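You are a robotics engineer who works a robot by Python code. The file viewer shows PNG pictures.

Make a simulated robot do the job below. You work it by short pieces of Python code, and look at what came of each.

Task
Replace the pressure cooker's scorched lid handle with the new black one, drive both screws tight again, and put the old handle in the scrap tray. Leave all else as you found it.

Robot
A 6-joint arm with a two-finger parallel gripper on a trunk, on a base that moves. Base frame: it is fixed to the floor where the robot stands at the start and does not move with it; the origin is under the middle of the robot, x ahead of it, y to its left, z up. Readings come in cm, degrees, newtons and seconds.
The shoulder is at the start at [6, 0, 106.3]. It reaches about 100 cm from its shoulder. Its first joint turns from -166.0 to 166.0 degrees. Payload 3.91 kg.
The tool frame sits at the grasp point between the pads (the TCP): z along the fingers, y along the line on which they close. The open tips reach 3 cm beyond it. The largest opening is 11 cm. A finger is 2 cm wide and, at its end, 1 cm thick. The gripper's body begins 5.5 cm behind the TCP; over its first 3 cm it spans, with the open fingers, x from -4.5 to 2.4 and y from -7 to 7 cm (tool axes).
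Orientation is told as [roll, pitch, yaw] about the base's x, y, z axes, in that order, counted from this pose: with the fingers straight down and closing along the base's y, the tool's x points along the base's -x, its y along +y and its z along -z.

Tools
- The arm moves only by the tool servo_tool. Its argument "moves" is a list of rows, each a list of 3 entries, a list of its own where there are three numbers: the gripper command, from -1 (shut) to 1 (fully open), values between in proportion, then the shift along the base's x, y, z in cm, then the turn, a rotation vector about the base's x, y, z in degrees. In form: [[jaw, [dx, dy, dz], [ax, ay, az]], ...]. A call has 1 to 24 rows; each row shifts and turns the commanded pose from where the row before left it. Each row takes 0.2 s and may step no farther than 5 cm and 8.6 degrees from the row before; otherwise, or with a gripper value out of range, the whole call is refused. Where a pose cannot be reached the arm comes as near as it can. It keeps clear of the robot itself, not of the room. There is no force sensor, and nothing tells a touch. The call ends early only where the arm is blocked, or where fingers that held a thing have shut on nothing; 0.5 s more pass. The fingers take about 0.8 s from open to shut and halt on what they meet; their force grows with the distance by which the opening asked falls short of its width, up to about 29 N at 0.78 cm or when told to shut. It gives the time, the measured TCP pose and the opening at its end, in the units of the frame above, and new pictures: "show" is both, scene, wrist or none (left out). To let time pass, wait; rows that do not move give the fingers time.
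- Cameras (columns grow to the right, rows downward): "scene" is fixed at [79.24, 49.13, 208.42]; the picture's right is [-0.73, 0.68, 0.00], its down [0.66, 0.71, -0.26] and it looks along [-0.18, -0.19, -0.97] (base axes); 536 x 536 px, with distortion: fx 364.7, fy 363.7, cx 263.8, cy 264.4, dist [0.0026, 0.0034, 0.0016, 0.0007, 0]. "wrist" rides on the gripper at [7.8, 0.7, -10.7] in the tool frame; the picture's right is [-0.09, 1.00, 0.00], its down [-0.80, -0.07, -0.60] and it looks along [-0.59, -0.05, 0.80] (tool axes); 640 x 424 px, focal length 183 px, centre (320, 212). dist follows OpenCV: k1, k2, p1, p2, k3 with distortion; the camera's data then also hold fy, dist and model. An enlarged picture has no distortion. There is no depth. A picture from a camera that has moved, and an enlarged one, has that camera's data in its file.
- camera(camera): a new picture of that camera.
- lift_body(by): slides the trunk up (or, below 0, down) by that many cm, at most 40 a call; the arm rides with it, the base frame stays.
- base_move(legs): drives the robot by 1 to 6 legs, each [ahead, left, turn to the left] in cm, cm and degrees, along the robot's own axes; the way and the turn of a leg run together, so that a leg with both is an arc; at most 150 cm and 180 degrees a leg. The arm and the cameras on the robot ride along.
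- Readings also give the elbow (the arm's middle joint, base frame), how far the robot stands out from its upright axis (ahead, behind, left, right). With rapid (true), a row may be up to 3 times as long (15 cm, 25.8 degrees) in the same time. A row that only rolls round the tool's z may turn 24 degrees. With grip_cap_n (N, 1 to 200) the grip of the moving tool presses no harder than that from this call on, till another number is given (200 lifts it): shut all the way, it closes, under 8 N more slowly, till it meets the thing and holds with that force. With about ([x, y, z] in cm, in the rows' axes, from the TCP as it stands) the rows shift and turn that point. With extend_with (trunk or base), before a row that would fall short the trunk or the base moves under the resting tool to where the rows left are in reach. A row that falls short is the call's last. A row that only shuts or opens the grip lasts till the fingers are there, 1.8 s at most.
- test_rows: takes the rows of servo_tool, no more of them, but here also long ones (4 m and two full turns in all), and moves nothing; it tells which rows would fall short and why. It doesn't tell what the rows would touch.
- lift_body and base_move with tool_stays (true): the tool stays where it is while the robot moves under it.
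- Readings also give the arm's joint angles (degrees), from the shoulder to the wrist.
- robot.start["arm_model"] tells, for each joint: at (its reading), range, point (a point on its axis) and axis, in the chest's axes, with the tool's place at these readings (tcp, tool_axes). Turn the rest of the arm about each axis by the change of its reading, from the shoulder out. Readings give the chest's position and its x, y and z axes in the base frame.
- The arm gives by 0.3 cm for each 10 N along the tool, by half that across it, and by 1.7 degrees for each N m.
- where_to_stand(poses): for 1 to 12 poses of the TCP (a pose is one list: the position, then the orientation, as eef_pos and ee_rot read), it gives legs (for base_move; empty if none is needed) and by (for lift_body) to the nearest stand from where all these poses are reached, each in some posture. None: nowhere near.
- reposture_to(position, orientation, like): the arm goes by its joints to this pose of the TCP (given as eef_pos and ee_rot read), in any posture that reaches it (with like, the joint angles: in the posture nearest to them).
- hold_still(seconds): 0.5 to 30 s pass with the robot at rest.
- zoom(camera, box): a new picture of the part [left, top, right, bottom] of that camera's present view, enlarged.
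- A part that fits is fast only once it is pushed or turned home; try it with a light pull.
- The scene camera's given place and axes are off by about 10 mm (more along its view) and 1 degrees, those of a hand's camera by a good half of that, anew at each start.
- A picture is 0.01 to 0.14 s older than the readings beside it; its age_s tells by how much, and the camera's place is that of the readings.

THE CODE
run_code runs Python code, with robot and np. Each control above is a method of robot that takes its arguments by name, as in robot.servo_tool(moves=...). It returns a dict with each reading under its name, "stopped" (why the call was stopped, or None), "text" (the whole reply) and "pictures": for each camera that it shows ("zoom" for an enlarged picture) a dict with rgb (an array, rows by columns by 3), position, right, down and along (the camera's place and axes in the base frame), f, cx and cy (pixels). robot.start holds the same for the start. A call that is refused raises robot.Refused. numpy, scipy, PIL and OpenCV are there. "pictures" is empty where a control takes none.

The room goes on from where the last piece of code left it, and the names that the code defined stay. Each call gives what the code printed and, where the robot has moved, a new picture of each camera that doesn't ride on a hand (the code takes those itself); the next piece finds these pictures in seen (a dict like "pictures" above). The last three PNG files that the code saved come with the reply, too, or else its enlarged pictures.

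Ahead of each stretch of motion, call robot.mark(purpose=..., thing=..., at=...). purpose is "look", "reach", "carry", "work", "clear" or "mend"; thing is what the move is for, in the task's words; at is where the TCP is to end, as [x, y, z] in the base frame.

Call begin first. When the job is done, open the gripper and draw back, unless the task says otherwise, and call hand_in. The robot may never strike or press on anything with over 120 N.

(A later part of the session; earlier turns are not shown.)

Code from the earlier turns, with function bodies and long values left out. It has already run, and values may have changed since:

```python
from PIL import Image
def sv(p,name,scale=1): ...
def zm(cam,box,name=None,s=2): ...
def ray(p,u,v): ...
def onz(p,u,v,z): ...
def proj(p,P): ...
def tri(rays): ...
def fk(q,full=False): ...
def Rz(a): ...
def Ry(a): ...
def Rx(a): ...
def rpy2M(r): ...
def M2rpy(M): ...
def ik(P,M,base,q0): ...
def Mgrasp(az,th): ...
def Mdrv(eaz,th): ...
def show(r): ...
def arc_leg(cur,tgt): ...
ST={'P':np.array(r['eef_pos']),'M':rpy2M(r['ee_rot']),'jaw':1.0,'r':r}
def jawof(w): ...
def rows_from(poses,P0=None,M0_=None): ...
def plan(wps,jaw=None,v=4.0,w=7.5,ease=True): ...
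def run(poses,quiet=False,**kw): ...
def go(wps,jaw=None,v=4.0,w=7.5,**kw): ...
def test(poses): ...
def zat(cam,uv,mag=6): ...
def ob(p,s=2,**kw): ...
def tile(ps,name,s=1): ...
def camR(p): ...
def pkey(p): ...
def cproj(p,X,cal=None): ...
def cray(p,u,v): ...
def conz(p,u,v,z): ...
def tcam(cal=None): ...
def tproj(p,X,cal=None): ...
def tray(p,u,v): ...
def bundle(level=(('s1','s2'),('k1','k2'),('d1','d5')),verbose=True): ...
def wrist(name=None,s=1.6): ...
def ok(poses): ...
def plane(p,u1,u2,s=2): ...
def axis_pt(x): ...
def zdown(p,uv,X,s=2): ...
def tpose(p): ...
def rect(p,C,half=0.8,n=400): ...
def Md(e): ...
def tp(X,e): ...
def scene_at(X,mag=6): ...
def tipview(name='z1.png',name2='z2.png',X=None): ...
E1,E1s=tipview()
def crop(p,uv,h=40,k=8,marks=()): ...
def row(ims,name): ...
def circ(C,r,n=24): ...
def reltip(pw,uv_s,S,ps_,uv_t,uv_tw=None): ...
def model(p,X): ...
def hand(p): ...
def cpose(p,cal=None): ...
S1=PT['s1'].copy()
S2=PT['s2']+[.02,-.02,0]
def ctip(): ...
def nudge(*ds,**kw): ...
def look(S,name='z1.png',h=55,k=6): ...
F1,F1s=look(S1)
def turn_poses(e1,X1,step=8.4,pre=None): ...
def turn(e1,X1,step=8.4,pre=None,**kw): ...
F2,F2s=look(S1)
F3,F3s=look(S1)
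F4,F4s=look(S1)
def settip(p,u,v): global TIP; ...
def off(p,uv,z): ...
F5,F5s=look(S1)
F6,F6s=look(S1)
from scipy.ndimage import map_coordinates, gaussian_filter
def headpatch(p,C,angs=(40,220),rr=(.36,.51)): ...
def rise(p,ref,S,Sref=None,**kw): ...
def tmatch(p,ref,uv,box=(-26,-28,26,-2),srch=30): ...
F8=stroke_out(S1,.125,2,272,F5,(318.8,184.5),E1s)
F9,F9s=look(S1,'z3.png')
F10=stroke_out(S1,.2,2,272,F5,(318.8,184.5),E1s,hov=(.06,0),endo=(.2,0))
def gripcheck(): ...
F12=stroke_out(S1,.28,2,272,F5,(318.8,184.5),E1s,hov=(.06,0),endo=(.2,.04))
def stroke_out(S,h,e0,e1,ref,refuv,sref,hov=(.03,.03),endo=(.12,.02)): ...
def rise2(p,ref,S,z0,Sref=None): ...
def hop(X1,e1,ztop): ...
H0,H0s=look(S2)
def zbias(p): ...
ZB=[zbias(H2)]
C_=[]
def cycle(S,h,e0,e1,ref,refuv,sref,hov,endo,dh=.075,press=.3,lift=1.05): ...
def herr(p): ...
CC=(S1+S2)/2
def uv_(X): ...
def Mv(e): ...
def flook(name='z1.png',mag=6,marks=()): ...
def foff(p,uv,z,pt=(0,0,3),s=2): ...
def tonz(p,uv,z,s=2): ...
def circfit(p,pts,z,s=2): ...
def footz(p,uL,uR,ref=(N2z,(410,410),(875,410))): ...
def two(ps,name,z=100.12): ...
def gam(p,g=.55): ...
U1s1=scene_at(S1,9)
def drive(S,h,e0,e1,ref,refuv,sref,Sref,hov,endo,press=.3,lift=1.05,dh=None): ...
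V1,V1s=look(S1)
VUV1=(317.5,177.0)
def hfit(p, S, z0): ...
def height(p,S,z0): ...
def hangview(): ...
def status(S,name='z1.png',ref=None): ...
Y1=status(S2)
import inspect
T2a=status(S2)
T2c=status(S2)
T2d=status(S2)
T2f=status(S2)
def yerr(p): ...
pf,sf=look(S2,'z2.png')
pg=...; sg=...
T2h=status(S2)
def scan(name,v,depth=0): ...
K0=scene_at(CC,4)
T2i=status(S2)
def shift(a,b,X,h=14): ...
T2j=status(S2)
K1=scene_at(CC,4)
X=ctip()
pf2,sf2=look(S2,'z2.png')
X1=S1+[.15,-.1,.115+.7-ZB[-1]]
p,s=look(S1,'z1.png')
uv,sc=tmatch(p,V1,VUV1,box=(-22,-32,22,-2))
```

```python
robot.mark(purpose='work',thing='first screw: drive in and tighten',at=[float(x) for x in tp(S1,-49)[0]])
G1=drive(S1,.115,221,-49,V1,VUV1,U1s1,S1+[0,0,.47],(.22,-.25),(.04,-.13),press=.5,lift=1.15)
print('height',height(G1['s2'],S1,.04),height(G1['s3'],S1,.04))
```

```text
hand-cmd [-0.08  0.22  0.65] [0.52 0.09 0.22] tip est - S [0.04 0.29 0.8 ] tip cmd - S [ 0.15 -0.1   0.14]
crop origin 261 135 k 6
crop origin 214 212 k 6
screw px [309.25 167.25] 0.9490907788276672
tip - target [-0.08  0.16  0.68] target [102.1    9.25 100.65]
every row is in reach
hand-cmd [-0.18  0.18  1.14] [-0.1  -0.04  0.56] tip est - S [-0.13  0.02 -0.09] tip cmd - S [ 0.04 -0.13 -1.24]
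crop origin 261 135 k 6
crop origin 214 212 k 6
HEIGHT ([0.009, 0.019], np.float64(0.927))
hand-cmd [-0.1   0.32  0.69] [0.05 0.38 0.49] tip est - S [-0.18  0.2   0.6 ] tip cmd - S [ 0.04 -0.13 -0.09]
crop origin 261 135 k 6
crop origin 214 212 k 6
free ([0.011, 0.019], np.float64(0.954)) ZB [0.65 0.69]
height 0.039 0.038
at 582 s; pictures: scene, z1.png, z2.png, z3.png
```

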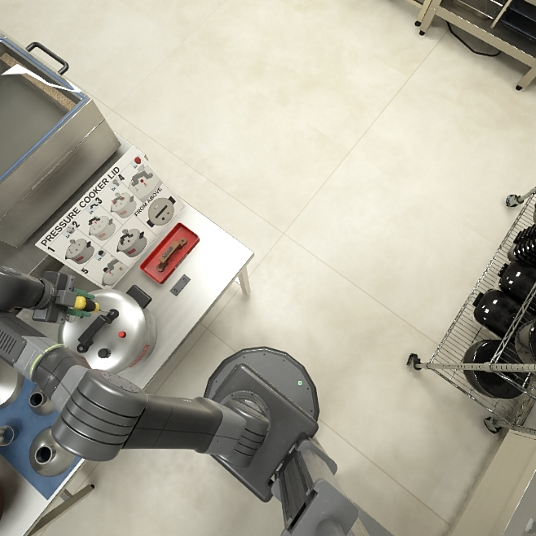

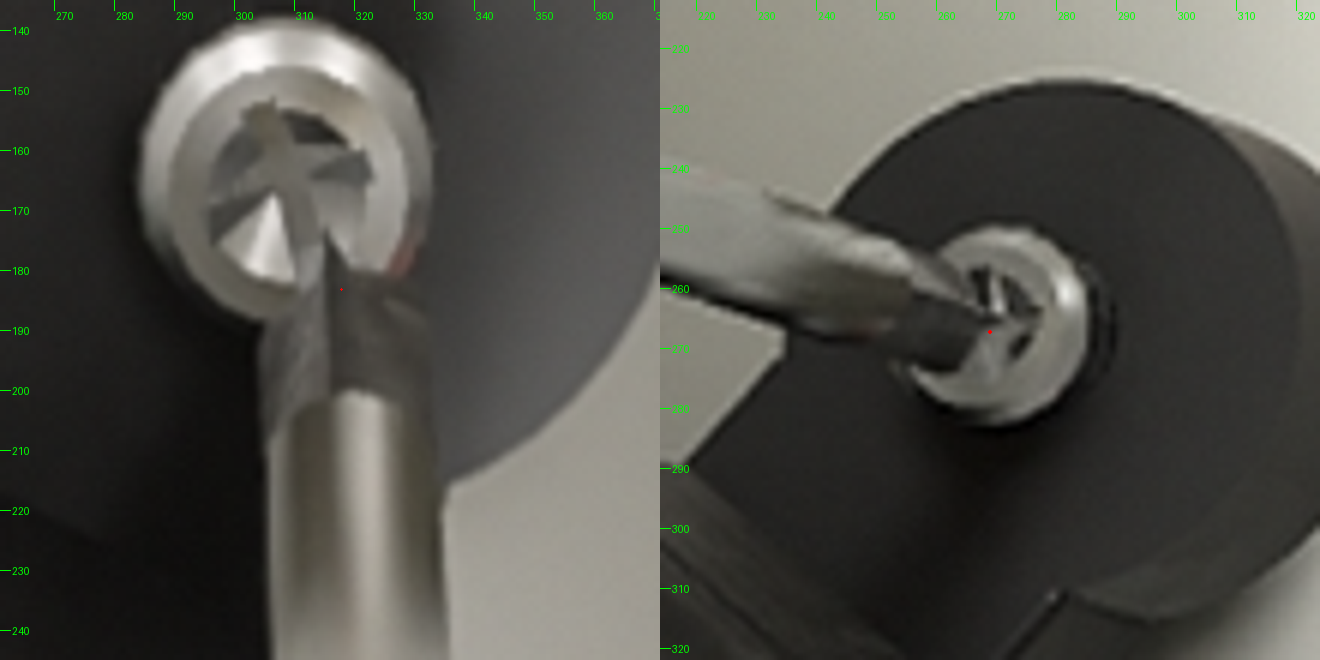

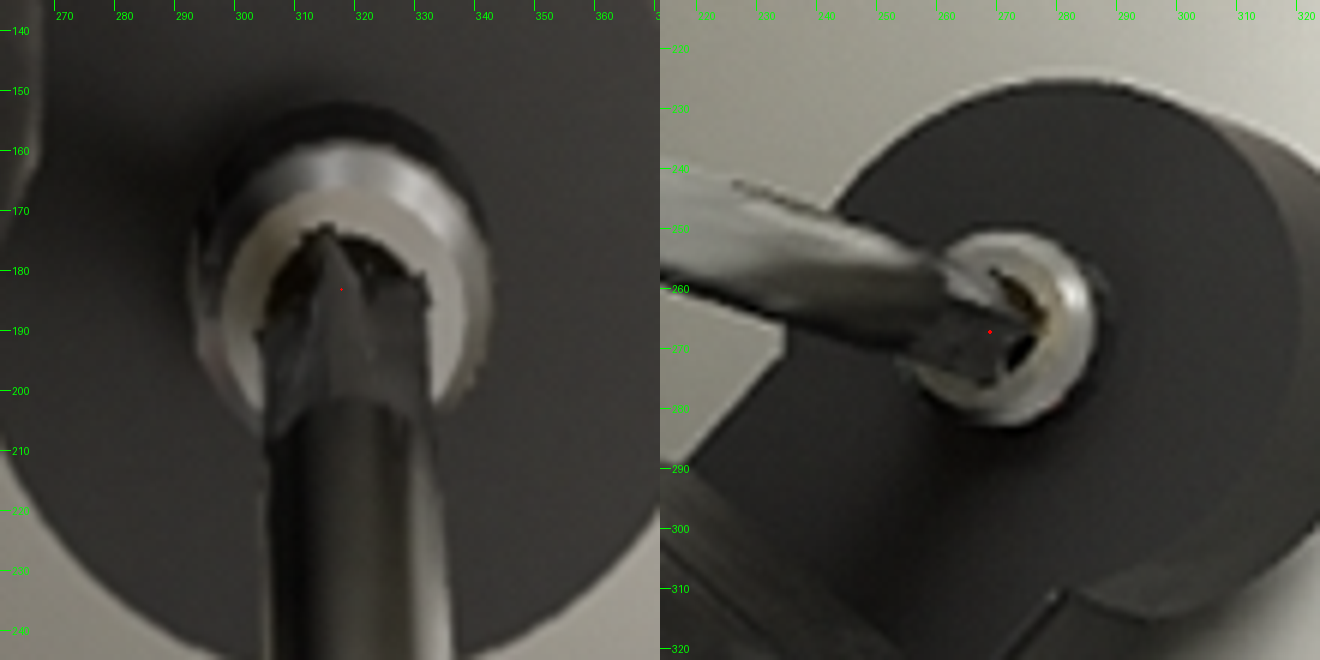

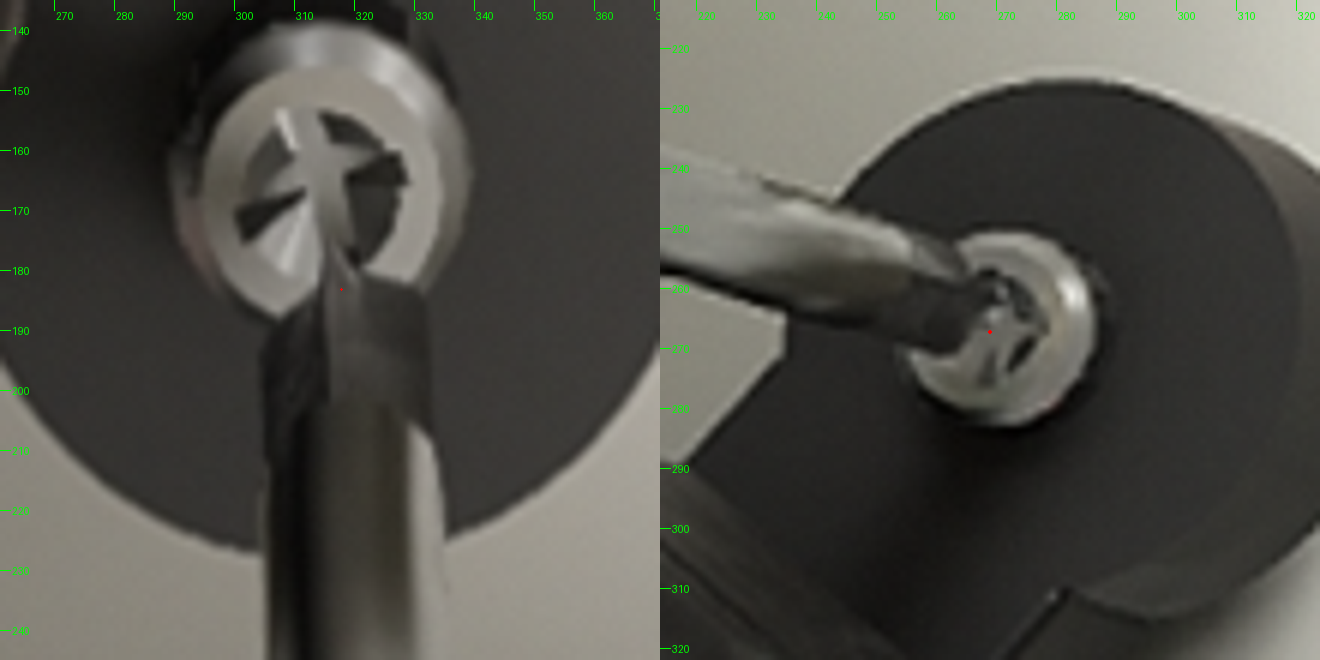

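```python
G2=drive(S1,.035,221,105,V1,VUV1,U1s1,S1+[0,0,.47],(.22,-.25),(.17,-.3),press=.58,lift=0)
print('height',height(G2['s2'],S1,0))
```

```text
every row is in reach
hand-cmd [-0.21  0.17  0.67] [0.6  0.21 0.07] tip est - S [-0.05  0.11  0.47] tip cmd - S [ 0.22 -0.25 -0.2 ]
crop origin 261 135 k 6
crop origin 214 212 k 6
screw px [313.5 176. ] 0.9326758980751038
tip - target [-0.08  0.04  0.44] target [102.01   9.19 100.57]
every row is in reach
hand-cmd [-0.11  0.19  1.29] [-0.4   0.03  0.17] tip est - S [ 0.05 -0.24 -0.09] tip cmd - S [ 0.17 -0.3  -1.37]
crop origin 261 135 k 6
crop origin 214 212 k 6
HEIGHT ([-0.021, 0.02], np.float64(0.93))
height 0.004
at 594 s; pictures: scene, z1.png, z2.png
```

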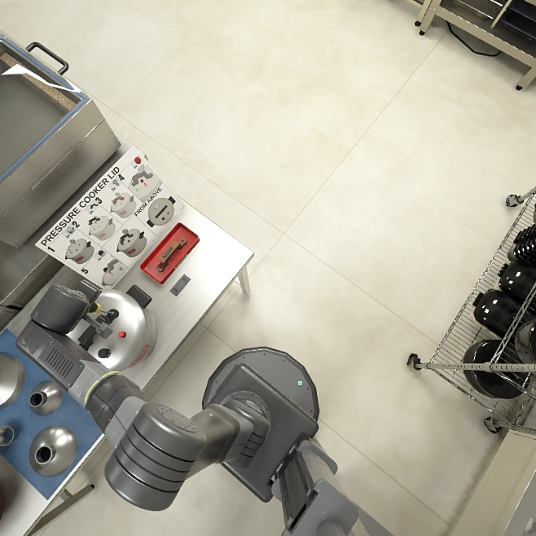

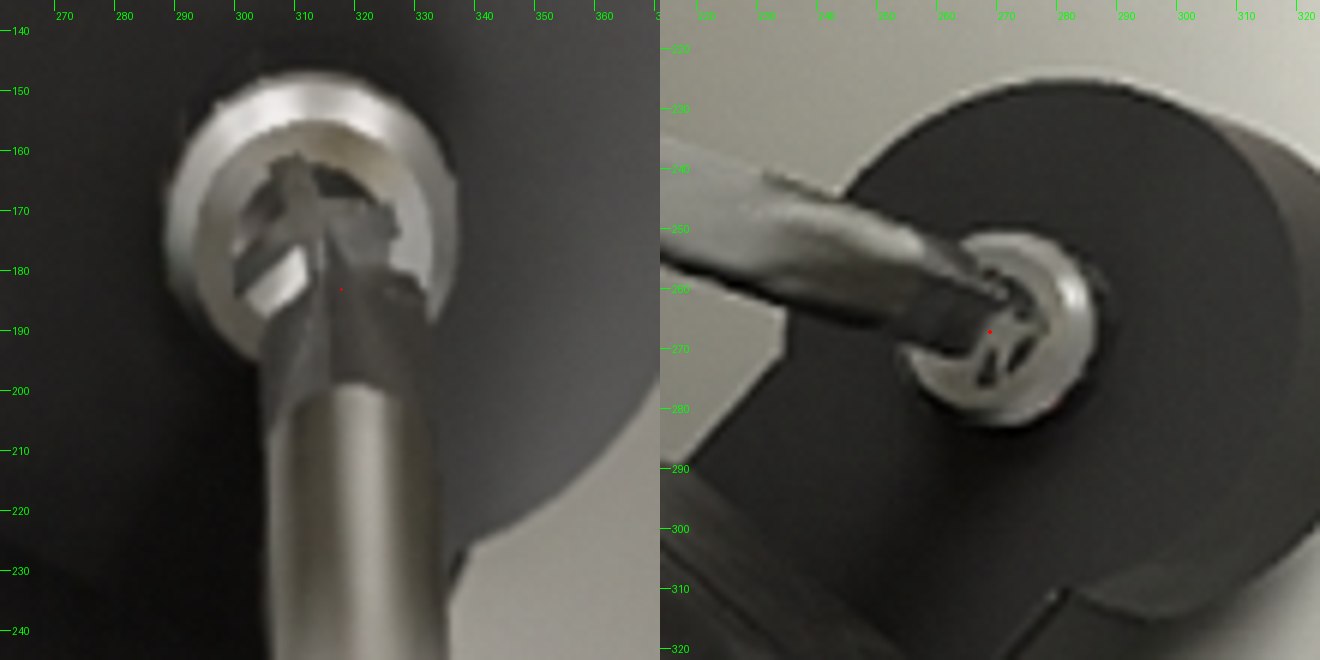

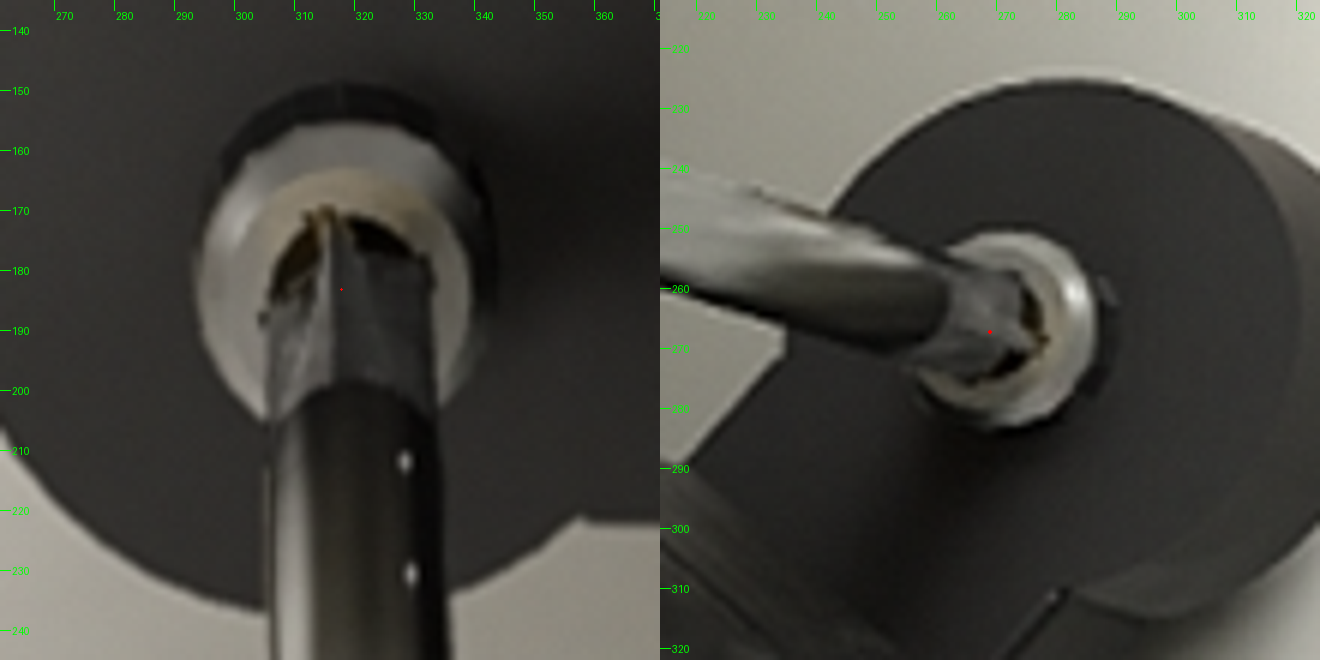

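```python
settip(G2['p2'],318.2,181)
turn(55,np.r_[S1[:2]+[.15,-.2],ctip()[2]])
T1a=status(S1)
```

```text
TIP [ 5.26 -0.02 17.17]
every row is in reach
t 595.6 pos [102.16, 9.36, 118.36] dp [-0.15  0.22  1.26] dr [-0.57  0.05  0.29] w 3.29 q [-13.7, 22.0, 0.0, 89.5, -17.9, 59.5, 65.9] chest 112.11
e 55 hand-cmd [-0.16  0.23  1.25] [-0.57  0.09  0.28] tip est - S [-0.04 -0.15 -0.14] height -0.013 w 3.29
crop origin 277 150 k 6
crop origin 229 227 k 6
at 596 s; pictures: scene, z1.png
```

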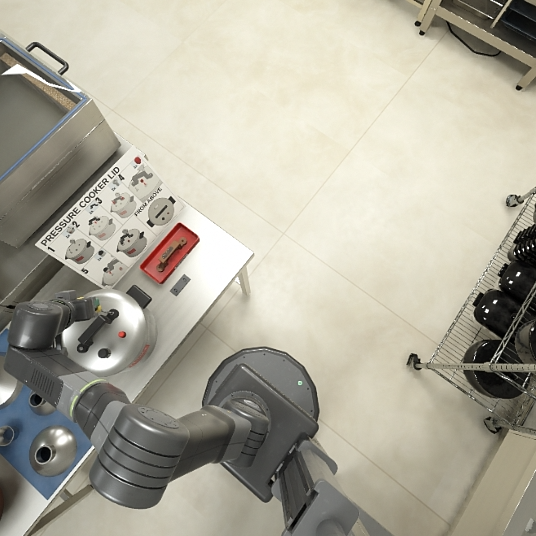

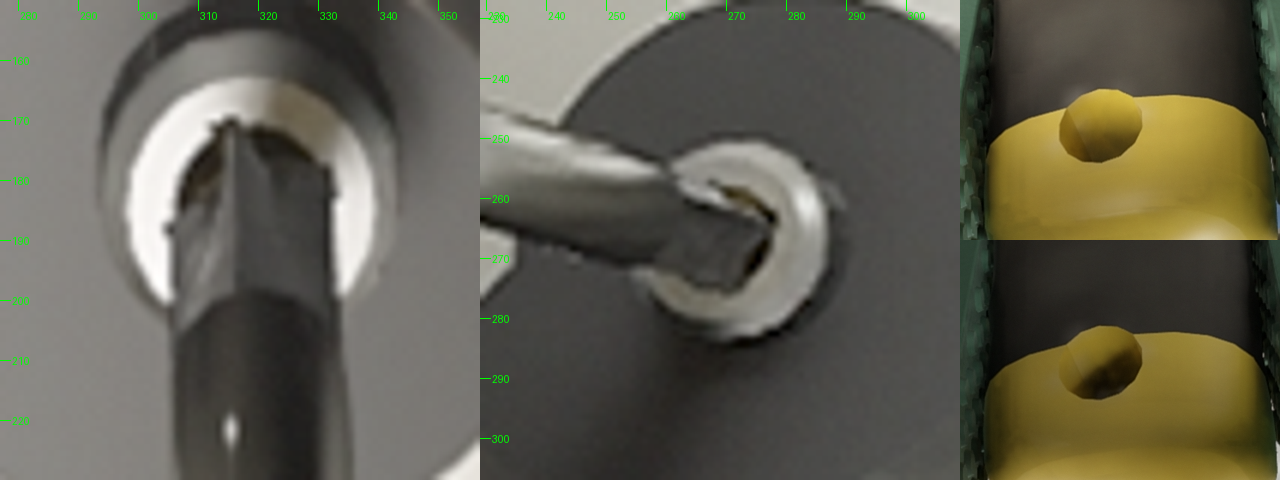

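```python
K0=scene_at(CC,4)
turn(10,np.r_[S1[:2]+[.1,-.2],ctip()[2]])
T1b=status(S1)
```

```text
every row is in reach
t 597.4 pos [102.21, 9.15, 118.32] dp [-0.15  0.2   1.22] dr [-0.22  0.16  0.06] w 3.29 q [-14.7, 28.0, 0.0, 81.0, -18.2, 76.1, 109.4] chest 112.11
e 10 hand-cmd [-0.12  0.16  1.18] [-0.24  0.25  0.09] tip est - S [-0.1  -0.12 -0.21] height -0.022 w 3.29
crop origin 277 150 k 6
crop origin 229 227 k 6
at 597 s; pictures: scene, z1.png
```

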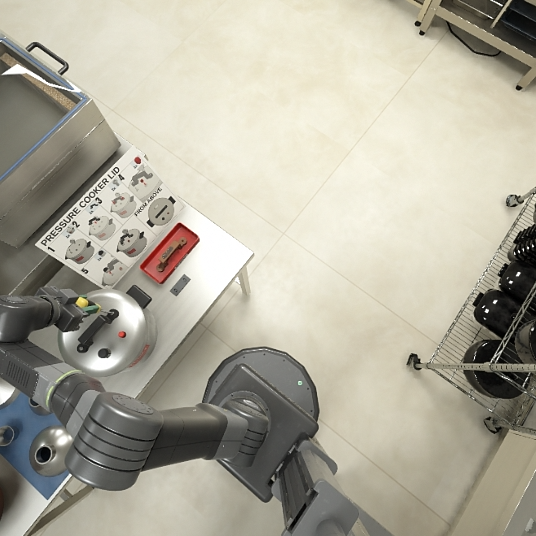

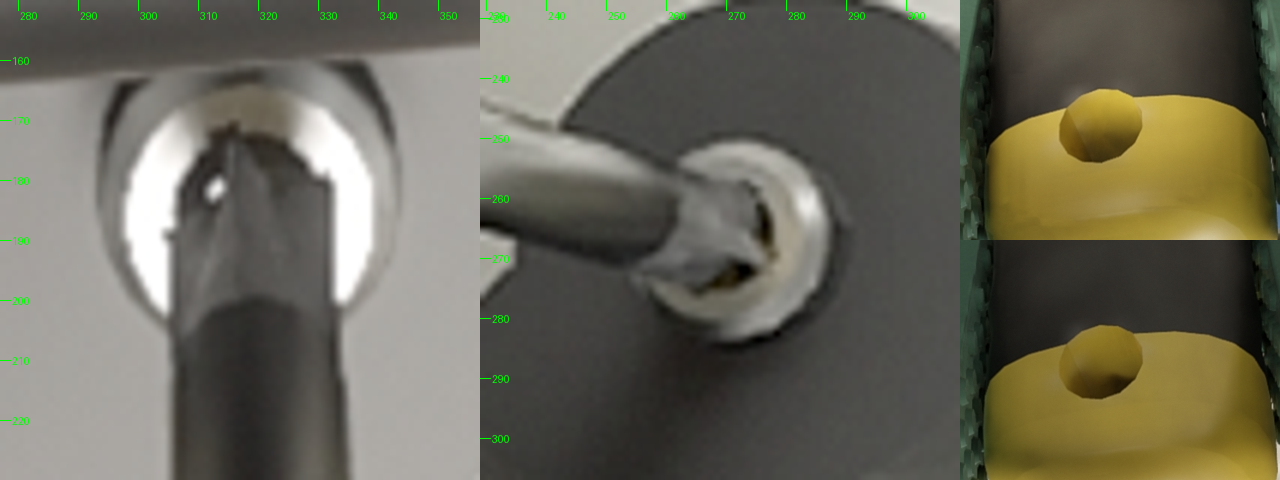

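```python
turn(-36,np.r_[S1[:2]+[.04,-.17],ctip()[2]])
T1c=status(S1)
```

```text
every row is in reach
t 599.3 pos [102.27, 8.99, 118.35] dp [0.03 0.21 1.25] dr [0.04 0.22 0.83] w 3.29 q [-11.6, 33.5, 0.0, 71.2, -10.0, 90.5, 147.6] chest 112.11
e -36 hand-cmd [-0.02  0.18  1.23] [0.05 0.16 0.82] tip est - S [-0.04  0.03 -0.16] height -0.032 w 3.29
crop origin 277 150 k 6
crop origin 229 227 k 6
at 599 s; pictures: scene, z1.png
```

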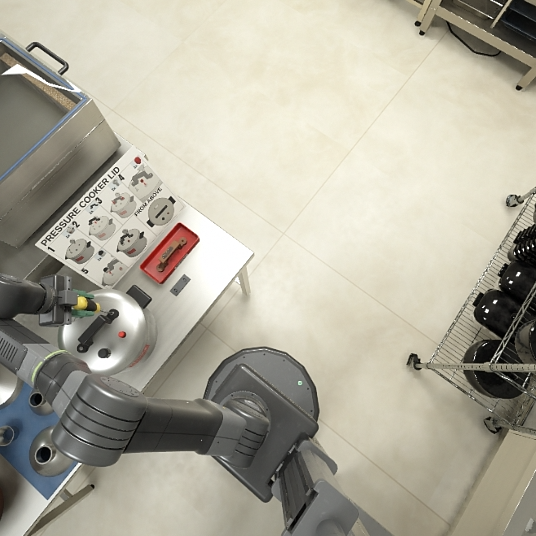

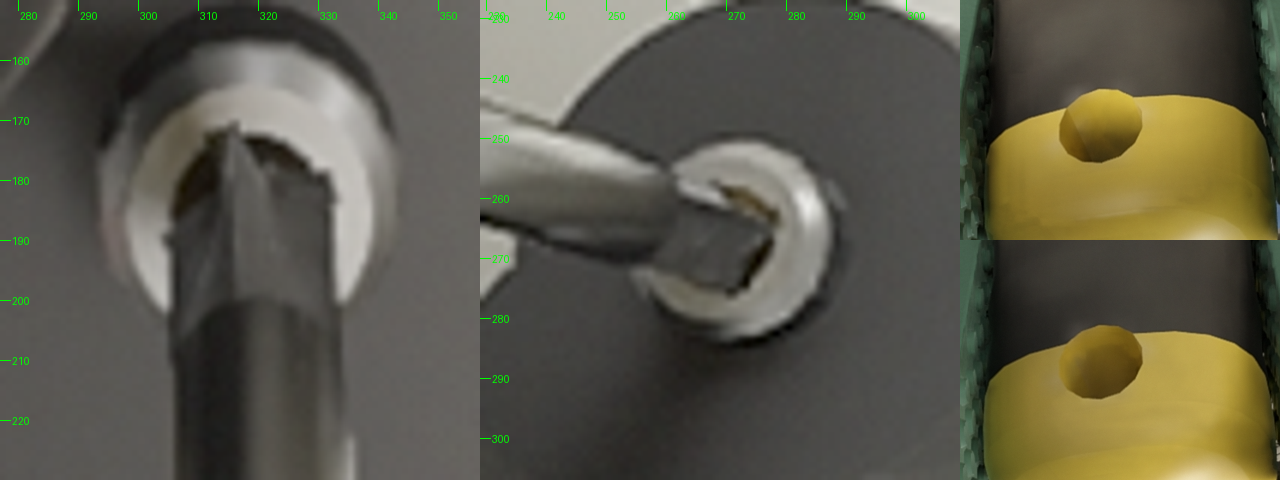

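```python
Xe=np.r_[S1[:2]+[.02,-.14],ctip()[2]]
for e_ in (-63,-65,-67,-69,-71,-73):
    r=robot.test_rows(moves=rows_from(turn_poses(e_,Xe)));print(e_,r['text'][:260].replace('\n',' | '))
print([ (j.get('range')) for j in robot.start['arm_model']['joints']] if 'joints' in robot.start['arm_model'] else robot.start['arm_model'])
```

```text
-63 every row is in reach
-65 every row is in reach
-67 every row is in reach
-69 would fall short: row 5 (row 5: joint 6 at its end (1 is at the shoulder); short by 0.1 cm and 4.0 degrees; no clear posture reaches the last pose from here; it does with the base 7.1 cm ahead and 7.1 to the left; it does with the tool turned by [5.0, -13.0, -
-71 would fall short: row 5, 6 (row 5: joint 6 at its end (1 is at the shoulder); short by 0.1 cm and 3.0 degrees; no clear posture reaches the last pose from here; it does with the base 7.1 cm ahead and 7.1 to the left; it does with the tool turned by [-5.0, 13.0
-73 would fall short: row 5, 6 (row 5: joint 6 at its end (1 is at the shoulder); short by 0.2 cm and 4.0 degrees; no clear posture reaches the last pose from here; it does with the base 7.1 cm ahead and 7.1 to the left; it does with the tool turned by [-4.0, 14.0
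{'at': [-106.43, 17.51, 0.0, 71.2, -0.01, 91.28, 106.43], 'range': [[-164.0, 164.0], [-84.0, 118.0], [0.0, 0.0], [2.0, 152.0], [-164.0, 164.0], [-115.0, 115.0], [-172.0, 172.0]], 'point': [[6.07, -0.11, -17.99], [6.08, -0.13, 0.01], [4.99, 3.58, 12.31], [3.81, 7.65, 42.53], [0.51, 18.81, 37.81], [-0.16, 44.13, 38.39], [-0.17, 44.14, 31.39]], 'axis': [[-0.0008, 0.0012, -1.0], [-0.9592, -0.2828, 0.0004], [0.0, 0.0, 0.0], [-0.9592, -0.2828, 0.0004], [-0.2827, 0.9589, 0.0239], [-0.9592, -0.2828, 0.0003], [-0.0007, 0.0015, -1.0]], 'slides': [False, False, False, False, False, False, False], 'tcp': [-0.18, 44.16, 17.89], 'tool_axes': [[-1.0, 0.0001, 0.0007], [0.0001, 1.0, 0.0015], [-0.0007, 0.0015, -1.0]]}
at 599 s; pictures: scene
```

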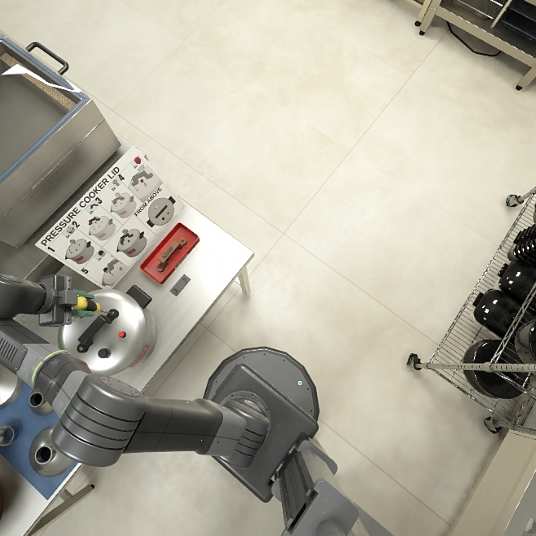

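```python
turn(-65,Xe)
T1d=status(S1)
K1=scene_at(CC,4)
print('S2 shift',shift(K0,K1,S2),'button',shift(K0,K1,[103.57,15.85,100.88],22))
row([crop(gam(t[0],.55),(318,184),30,8) for t in (T1b,T1c,T1d)],'z2.png')
```

```text
every row is in reach
t 600.6 pos [102.06, 8.85, 118.25] dp [-0.04  0.12  1.15] dr [ 0.21 -0.21  1.91] w 3.29 q [-8.3, 35.3, 0.0, 66.9, -2.5, 95.6, 171.1] chest 112.11
e -65 hand-cmd [-0.14  0.16  1.18] [ 0.19 -0.23  1.88] tip est - S [-0.06  0.08 -0.21] height -0.032 w 3.29
crop origin 277 150 k 6
crop origin 229 227 k 6
S2 shift (array([ 0.4, -0.8]), 0.35) button (array([0., 0.]), 1.0)
crop origin 288 154 k 8
crop origin 288 154 k 8
crop origin 288 154 k 8
at 601 s; pictures: scene, z1.png, z2.png
```

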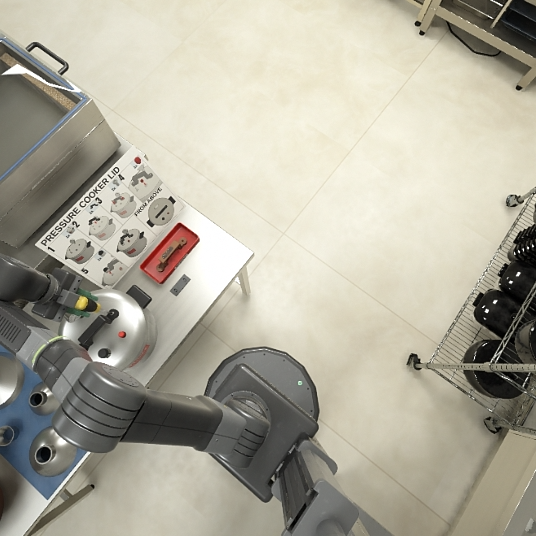

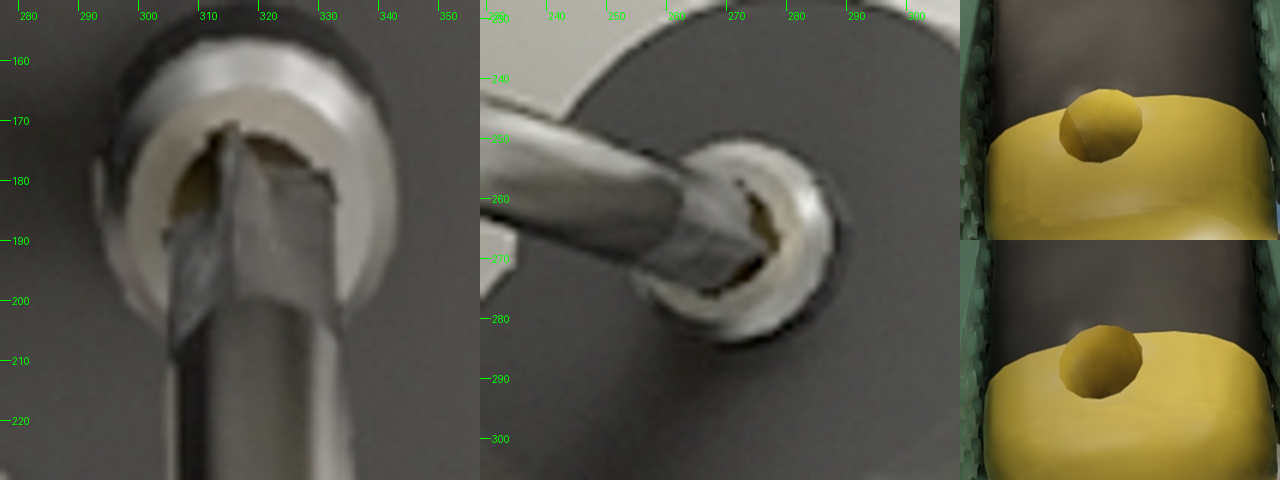

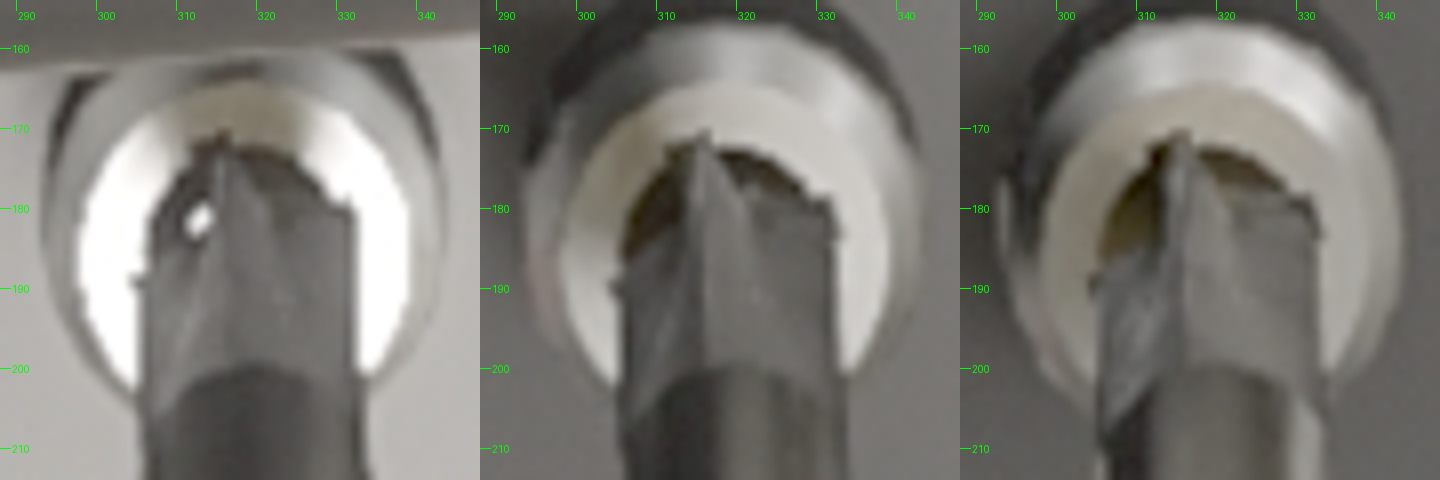

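```python
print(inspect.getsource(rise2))
from scipy.ndimage import map_coordinates
from scipy.optimize import least_squares
def patch(p,C,r0,r1,a0,a1):
    o,A=cpose(p);rr,aa=np.meshgrid(np.arange(r0,r1,.015),np.radians(np.arange(a0,a1,2)))
    D=(np.stack([C[0]+rr*np.cos(aa),C[1]+rr*np.sin(aa),np.full_like(rr,C[2])],-1)-o)@A
    u=p['cx']+p['f']*D[...,0]/D[...,2]-.5;v=p['cy']+p['f']*D[...,1]/D[...,2]-.5
    return map_coordinates(gaussian_filter(p['rgb'][...,2].astype(float),.6),[v,u],order=3)
def hrel(p,ref,S,h0):
    o,_=cpose(ref);hd=(o-S)[:2];a=np.degrees(np.arctan2(hd[1],hd[0]))
    T=patch(ref,S,.42,.66,a-50,a+50);T=(T-T.mean(1,keepdims=True))/T.std(1,keepdims=True)
    hs=h0+np.arange(-.08,.08,.002);c=[]
    for h in hs:
        I=patch(p,S+[0,0,h],.42,.66,a-50,a+50);I=(I-I.mean(1,keepdims=True))/I.std(1,keepdims=True);c.append((I*T).mean())
    return round(hs[int(np.argmax(c))],3),round(max(c),3)
for i,c in enumerate(C_): print('S2',270*(i+1),hrel(c['s'],H0s,S2,.075*(i+1)),height(c['s'],S2,.075*(i+1)))
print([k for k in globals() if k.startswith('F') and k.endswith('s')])
```

```text
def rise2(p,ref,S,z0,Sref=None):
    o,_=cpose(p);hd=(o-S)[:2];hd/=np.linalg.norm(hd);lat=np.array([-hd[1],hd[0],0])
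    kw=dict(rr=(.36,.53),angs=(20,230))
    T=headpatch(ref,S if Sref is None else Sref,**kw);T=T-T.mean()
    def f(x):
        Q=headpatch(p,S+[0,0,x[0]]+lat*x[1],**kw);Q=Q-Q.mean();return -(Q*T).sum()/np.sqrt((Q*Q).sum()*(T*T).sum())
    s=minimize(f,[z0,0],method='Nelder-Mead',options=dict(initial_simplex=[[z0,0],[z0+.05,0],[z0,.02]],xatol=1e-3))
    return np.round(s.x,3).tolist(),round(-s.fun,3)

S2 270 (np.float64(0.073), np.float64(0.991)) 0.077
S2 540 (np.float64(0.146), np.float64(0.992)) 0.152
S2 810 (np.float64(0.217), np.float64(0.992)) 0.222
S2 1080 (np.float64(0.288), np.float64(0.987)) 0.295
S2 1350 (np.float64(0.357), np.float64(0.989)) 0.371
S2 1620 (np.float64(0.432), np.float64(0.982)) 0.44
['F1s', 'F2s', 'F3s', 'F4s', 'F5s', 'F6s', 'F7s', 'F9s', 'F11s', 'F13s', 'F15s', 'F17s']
at 601 s; pictures: none, as the robot has not moved
```

```python
row([Image.fromarray(q['rgb']) for q in (H0s,sf2,T2c[1])],'z1.png')
row([Image.fromarray(q['rgb']) for q in (F1s,T1b[1],T1d[1])],'z2.png')
for q in (H0s,sf2,E1s,F1s,T1b[1],T1d[1]): print(q['f'],q['cx'],q['cy'],q['along'])
```

```text
3249.9 1895.8 -476.5 [-0.18 -0.19 -0.97]
3249.9 1895.8 -476.5 [-0.18 -0.19 -0.97]
3249.9 1647.5 -156.3 [-0.18 -0.19 -0.97]
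3303.7 1647.4 -176.5 [-0.18 -0.19 -0.97]
3303.7 1647.4 -176.5 [-0.18 -0.19 -0.97]
3303.7 1647.4 -176.5 [-0.18 -0.19 -0.97]
at 601 s; pictures: z1.png, z2.png
```

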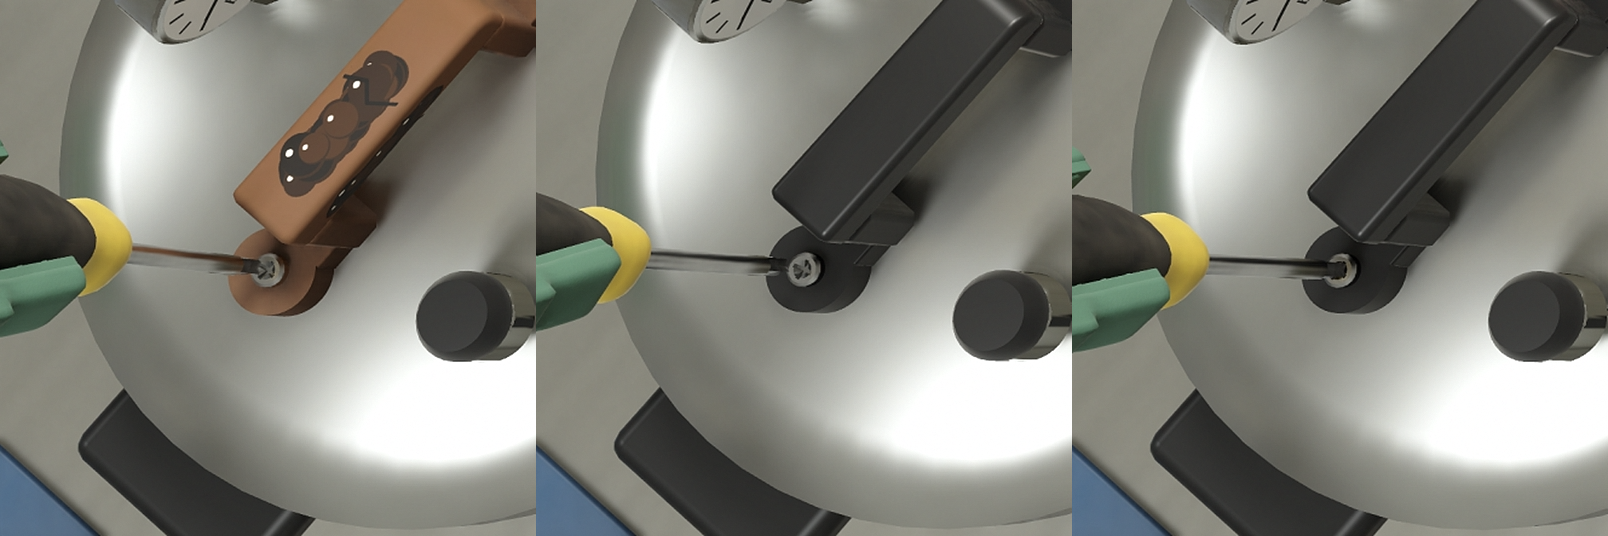

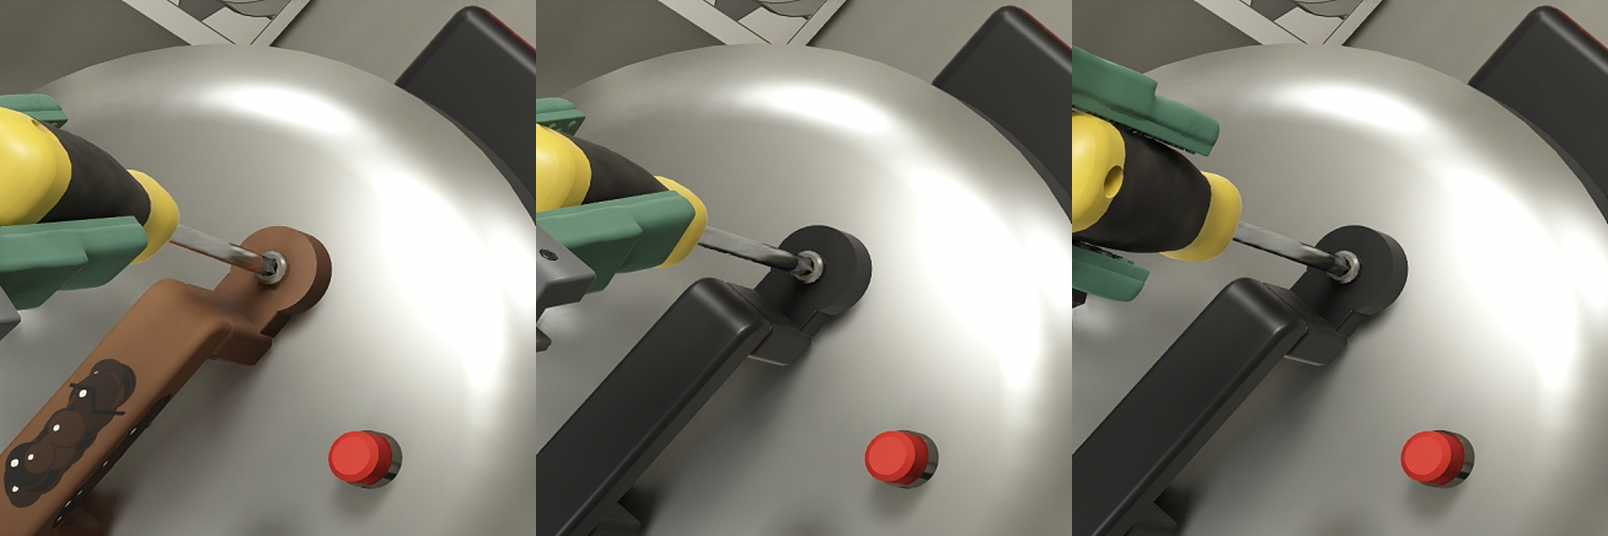

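```python
def sub(a,b,box,mask=None,ch=2):
    x0,y0,x1,y1=box;A=gaussian_filter(a['rgb'][...,ch].astype(float),.8);B=gaussian_filter(b['rgb'][...,ch].astype(float),.8)
    yy,xx=np.mgrid[y0:y1,x0:x1];m=np.ones_like(xx,bool) if mask is None else mask(xx,yy);xx=xx[m];yy=yy[m]
    T=A[yy,xx];T=(T-T.mean())/T.std()
    def f(x):
        I=map_coordinates(B,[yy+x[1],xx+x[0]],order=3);I=(I-I.mean())/I.std();return I-T
    s=least_squares(f,[0.1,0.1],diff_step=None,x_scale=1,method='lm');return np.round(s.x,2),round(1-(s.fun**2).mean()/2,3)
print('S2')
for nm,q in (('Y1',Y1[1]),('a',T2a[1]),('c',T2c[1]),('d',T2d[1]),('f',T2f[1]),('sf',sf),('sg',sg),('j',T2j[1]),('sf2',sf2)):
    print(nm,'valve',sub(H0s,q,(410,265,530,368)),'gauge',sub(H0s,q,(150,2,230,50)),'ear',sub(H0s,q,(72,385,140,480)),'mat',sub(H0s,q,(3,440,60,500)),
      'head',sub(H0s,q,(245,245,295,295),lambda x,y:(np.hypot(x-267,y-269.5)>11.5)&(np.hypot(x-267,y-269.5)<21)&((x>265)|(abs(y-268)>12))))
print('S1')
for nm,q in (('G2',G2['s2']),('a',T1a[1]),('b',T1b[1]),('c',T1c[1]),('d',T1d[1])):
    print(nm,'button',sub(F1s,q,(322,424,408,494)),'ear',sub(F1s,q,(392,3,530,100)),'card',sub(F1s,q,(200,3,300,40)),
      'head',sub(F1s,q,(245,243,297,293),lambda x,y:(np.hypot(x-269,y-267)>11.5)&(np.hypot(x-269,y-267)<21)&((x>270)|(abs(y-264)>13))))
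row([crop(gam(q,.6),(268,268),28,8) for q in (F1s,T1b[1],T1d[1])],'z1.png')
row([crop(gam(q,.6),(268,268),28,8) for q in (H0s,sg,sf2)],'z2.png')
```

```text
S2
Y1 valve (array([0.25, 0.18]), np.float64(0.999)) gauge (array([0.16, 0.27]), np.float64(0.997)) ear (array([0.15, 0.2 ]), np.float64(1.0)) mat (array([0.03, 0.02]), np.float64(1.0)) head (array([-0.23,  0.29]), np.float64(0.986))
a valve (array([0.25, 0.19]), np.float64(1.0)) gauge (array([0.16, 0.28]), np.float64(0.996)) ear (array([0.15, 0.2 ]), np.float64(1.0)) mat (array([8.59, 7.91]), np.float64(0.998)) head (array([0.01, 0.27]), np.float64(0.981))
c valve (array([0.24, 0.2 ]), np.float64(1.0)) gauge (array([0.2 , 0.23]), np.float64(0.998)) ear (array([0.15, 0.21]), np.float64(1.0)) mat (array([-0.04, -0.04]), np.float64(1.0)) head (array([0.21, 0.17]), np.float64(0.98))
d valve (array([0.25, 0.2 ]), np.float64(1.0)) gauge (array([0.18, 0.26]), np.float64(0.998)) ear (array([0.16, 0.21]), np.float64(1.0)) mat (array([-0.09, -0.09]), np.float64(1.0)) head (array([0.22, 0.16]), np.float64(0.979))
f valve (array([0.25, 0.19]), np.float64(1.0)) gauge (array([0.19, 0.26]), np.float64(0.998)) ear (array([0.15, 0.2 ]), np.float64(1.0)) mat (array([-0.03, -0.03]), np.float64(1.0)) head (array([0.24, 0.2 ]), np.float64(0.979))
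sf valve (array([ 0.67, -0.98]), np.float64(1.0)) gauge (array([ 0.68, -0.96]), np.float64(0.997)) ear (array([ 0.05, -1.24]), np.float64(1.0)) mat (array([-0.05, -0.05]), np.float64(1.0)) head (array([ 0.44, -1.01]), np.float64(0.975))
sg valve (array([ 0.67, -0.97]), np.float64(0.999)) gauge (array([ 0.68, -0.96]), np.float64(0.997)) ear (array([ 0.06, -1.25]), np.float64(1.0)) mat (array([-0.03, -0.02]), np.float64(1.0)) head (array([ 0.44, -1.01]), np.float64(0.976))
j valve (array([ 0.63, -0.96]), np.float64(1.0)) gauge (array([ 0.71, -1.03]), np.float64(0.997)) ear (array([ 0.01, -1.29]), np.float64(1.0)) mat (array([0.02, 0.02]), np.float64(1.0)) head (array([ 0.21, -0.84]), np.float64(0.978))
sf2 valve (array([ 0.63, -0.97]), np.float64(1.0)) gauge (array([ 0.72, -1.03]), np.float64(0.998)) ear (array([ 0.01, -1.3 ]), np.float64(1.0)) mat (array([-0.05, -0.05]), np.float64(1.0)) head (array([ 0.36, -1.  ]), np.float64(0.974))
S1
G2 button (array([ 0.49, -0.2 ]), np.float64(0.998)) ear (array([ 1.09, -0.17]), np.float64(1.0)) card (array([ 0., -0.]), np.float64(1.0)) head (array([ 0.43, -0.31]), np.float64(0.979))
a button (array([ 0.43, -0.15]), np.float64(0.999)) ear (array([ 1.08, -0.17]), np.float64(1.0)) card (array([ 0., -0.]), np.float64(1.0)) head (array([ 0.6 , -0.25]), np.float64(0.976))
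b button (array([ 0.39, -0.17]), np.float64(1.0)) ear (array([ 1.08, -0.17]), np.float64(1.0)) card (array([ 0., -0.]), np.float64(1.0)) head (array([ 0.71, -0.18]), np.float64(0.979))
c button (array([ 0.42, -0.21]), np.float64(0.999)) ear (array([ 1.09, -0.17]), np.float64(1.0)) card (array([-0., -0.]), np.float64(1.0)) head (array([ 0.86, -0.21]), np.float64(0.977))
d button (array([ 0.44, -0.22]), np.float64(0.999)) ear (array([ 1.12, -0.16]), np.float64(1.0)) card (array([-0.,  0.]), np.float64(1.0)) head (array([ 0.85, -0.22]), np.float64(0.977))
crop origin 240 240 k 8
crop origin 240 240 k 8
crop origin 240 240 k 8
crop origin 240 240 k 8
crop origin 240 240 k 8
crop origin 240 240 k 8
at 601 s; pictures: z1.png, z2.png
```

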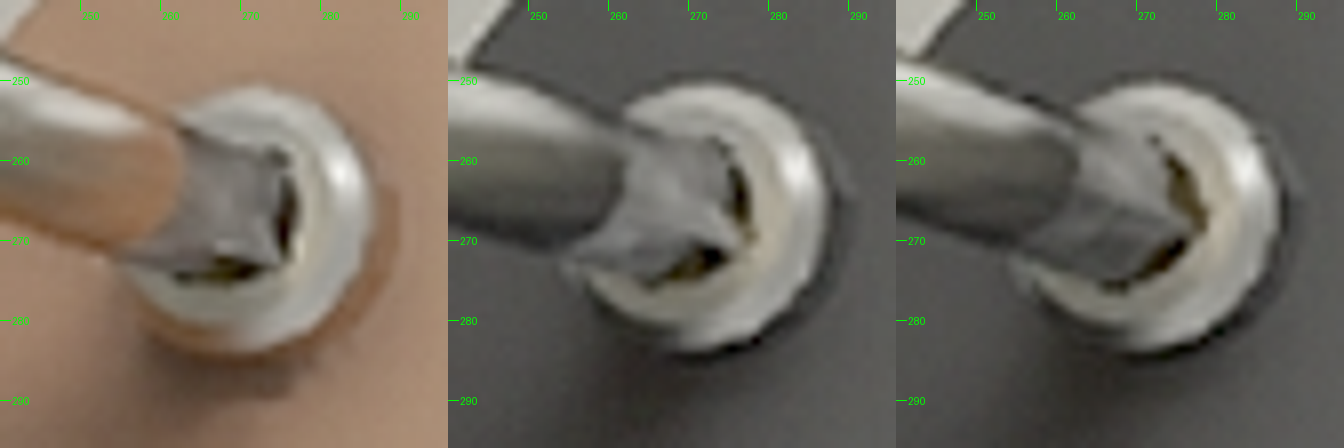

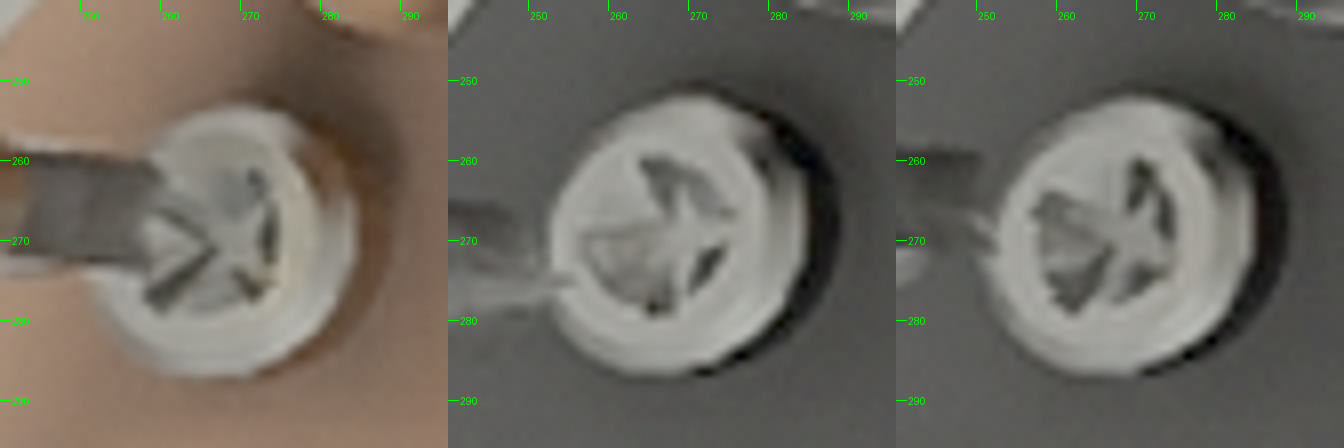

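```python
m1=lambda x,y:(np.hypot(x-269,y-267)>12)&(np.hypot(x-269,y-267)<19.5)&((x>270)|(y>278))
m2=lambda x,y:(np.hypot(x-267,y-269.5)>12)&(np.hypot(x-267,y-269.5)<19.5)&((x>265)|(abs(y-268)>12))
for nm,ang,q in (('E1s',0,E1s),('F2s',66,F2s),('F3s',276,F3s),('F4s',276,F4s),('F5s',276,F5s),('F6s',546,F6s),('F8[1]',546,F8[1]),('F9s',816,F9s),('F10[1]',816,F10[1]),('F12[1]',1086,F12[1])):
    try: print(nm,ang,q['f'],q['cx'],'button',sub(F1s,q,(322,424,408,494))[0],'ear',sub(F1s,q,(392,3,530,100))[0],'head',sub(F1s,q,(245,243,297,293),m1))
    except Exception as ex: print(nm,ex)
for i,c in enumerate(C_[:4]):
    q=c['s'];print(270*(i+1),'valve',sub(H0s,q,(410,265,530,368))[0],'ear',sub(H0s,q,(72,385,140,480))[0],'head',sub(H0s,q,(245,245,295,295),m2))
```

```text
E1s 0 3249.9 1647.5 button [20.98 10.27] ear [6.   6.63] head (array([ 2.85, -2.7 ]), np.float64(0.129))
F2s 66 3303.7 1647.4 button [ 0.04 -0.  ] ear [ 0. -0.] head (array([-0.13, -0.06]), np.float64(0.997))
F3s 276 3303.7 1647.4 button [ 0.08 -0.04] ear [0.03 0.01] head (array([-0.89, -0.32]), np.float64(0.996))
F4s 276 3303.7 1647.4 button [ 0.07 -0.04] ear [0.02 0.02] head (array([-0.94, -0.32]), np.float64(0.995))
F5s 276 3303.7 1647.4 button [0.01 0.02] ear [0.01 0.01] head (array([-0.93, -0.34]), np.float64(0.995))
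F6s 546 3303.7 1647.4 button [ 0.09 -0.04] ear [0.05 0.02] head (array([-1.68, -0.55]), np.float64(0.996))
F8[1] 546 3303.7 1647.4 button [0.03 0.02] ear [0.04 0.02] head (array([-1.75, -0.53]), np.float64(0.996))
F9s 816 3303.7 1647.4 button [ 0.09 -0.03] ear [0.05 0.02] head (array([-2.61, -0.82]), np.float64(0.994))
F10[1] 816 3303.7 1647.4 button [0.04 0.02] ear [0.05 0.02] head (array([-2.62, -0.8 ]), np.float64(0.994))
F12[1] 1086 3303.7 1647.4 button [0.03 0.03] ear [0.06 0.03] head (array([-3.52, -1.15]), np.float64(0.989))
270 valve [0.02 0.  ] ear [0.03 0.02] head (array([-1.25,  0.01]), np.float64(0.991))
540 valve [0.03 0.02] ear [0.05 0.05] head (array([-2.29, -0.2 ]), np.float64(0.981))
810 valve [0.05 0.02] ear [0.07 0.07] head (array([-3.21, -0.19]), np.float64(0.991))
1080 valve [0.08 0.03] ear [0.09 0.1 ] head (array([-4.5 , -0.11]), np.float64(0.987))
at 601 s; pictures: none, as the robot has not moved
```

```python
X=ctip();print(X-S1)
Xh=S1+[.08,-.22,.65-ZB[-1]]
robot.mark(purpose='work',thing='first screw: wind back a quarter turn for the last firm turn',at=[float(x) for x in tp(Xh,30)[0]])
ps=[(*tp(X,-60.5),-1),(*tp(X+[0,0,.5],-60.5),-1),(*tp(X+[0,0,1.0],-60.5),-1),(*tp(X+[0,0,1.5],-60.5),-1)]
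n=12;wt=np.ones(n);wt[0]=wt[-1]=.5;ss=np.cumsum(wt)/wt.sum();Xa=X+[0,0,1.5]
ps+=[(*tp(Xa+(Xh-Xa)*x,-60.5+90.5*x),-1) for x in ss]
run(ok(ps));ST['e']=30
p,s=look(S1,'z1.png');ZB.append(zbias(p));print(ZB[-1])
Image.fromarray(rect(s,S1)).save('z2.png');s1a=s
```

```text
[ 0.02 -0.14 -1.39]
every row is in reach
t 604.0 pos [102.24, 9.16, 119.35] dp [-0.07  0.13  0.89] dr [-0.23 -0.36 -0.18] w 3.29 q [-14.6, 24.8, 0.0, 84.0, -18.8, 70.1, 90.6] chest 112.11
hand-cmd [-0.1   0.14  0.85] [-0.16 -0.31 -0.08] tip est - S [ 0.08 -0.13  0.83] tip cmd - S [ 0.08 -0.22 -0.02]
crop origin 261 135 k 6
crop origin 214 212 k 6
0.8545818298502752
at 604 s; pictures: scene, z1.png, z2.png
```

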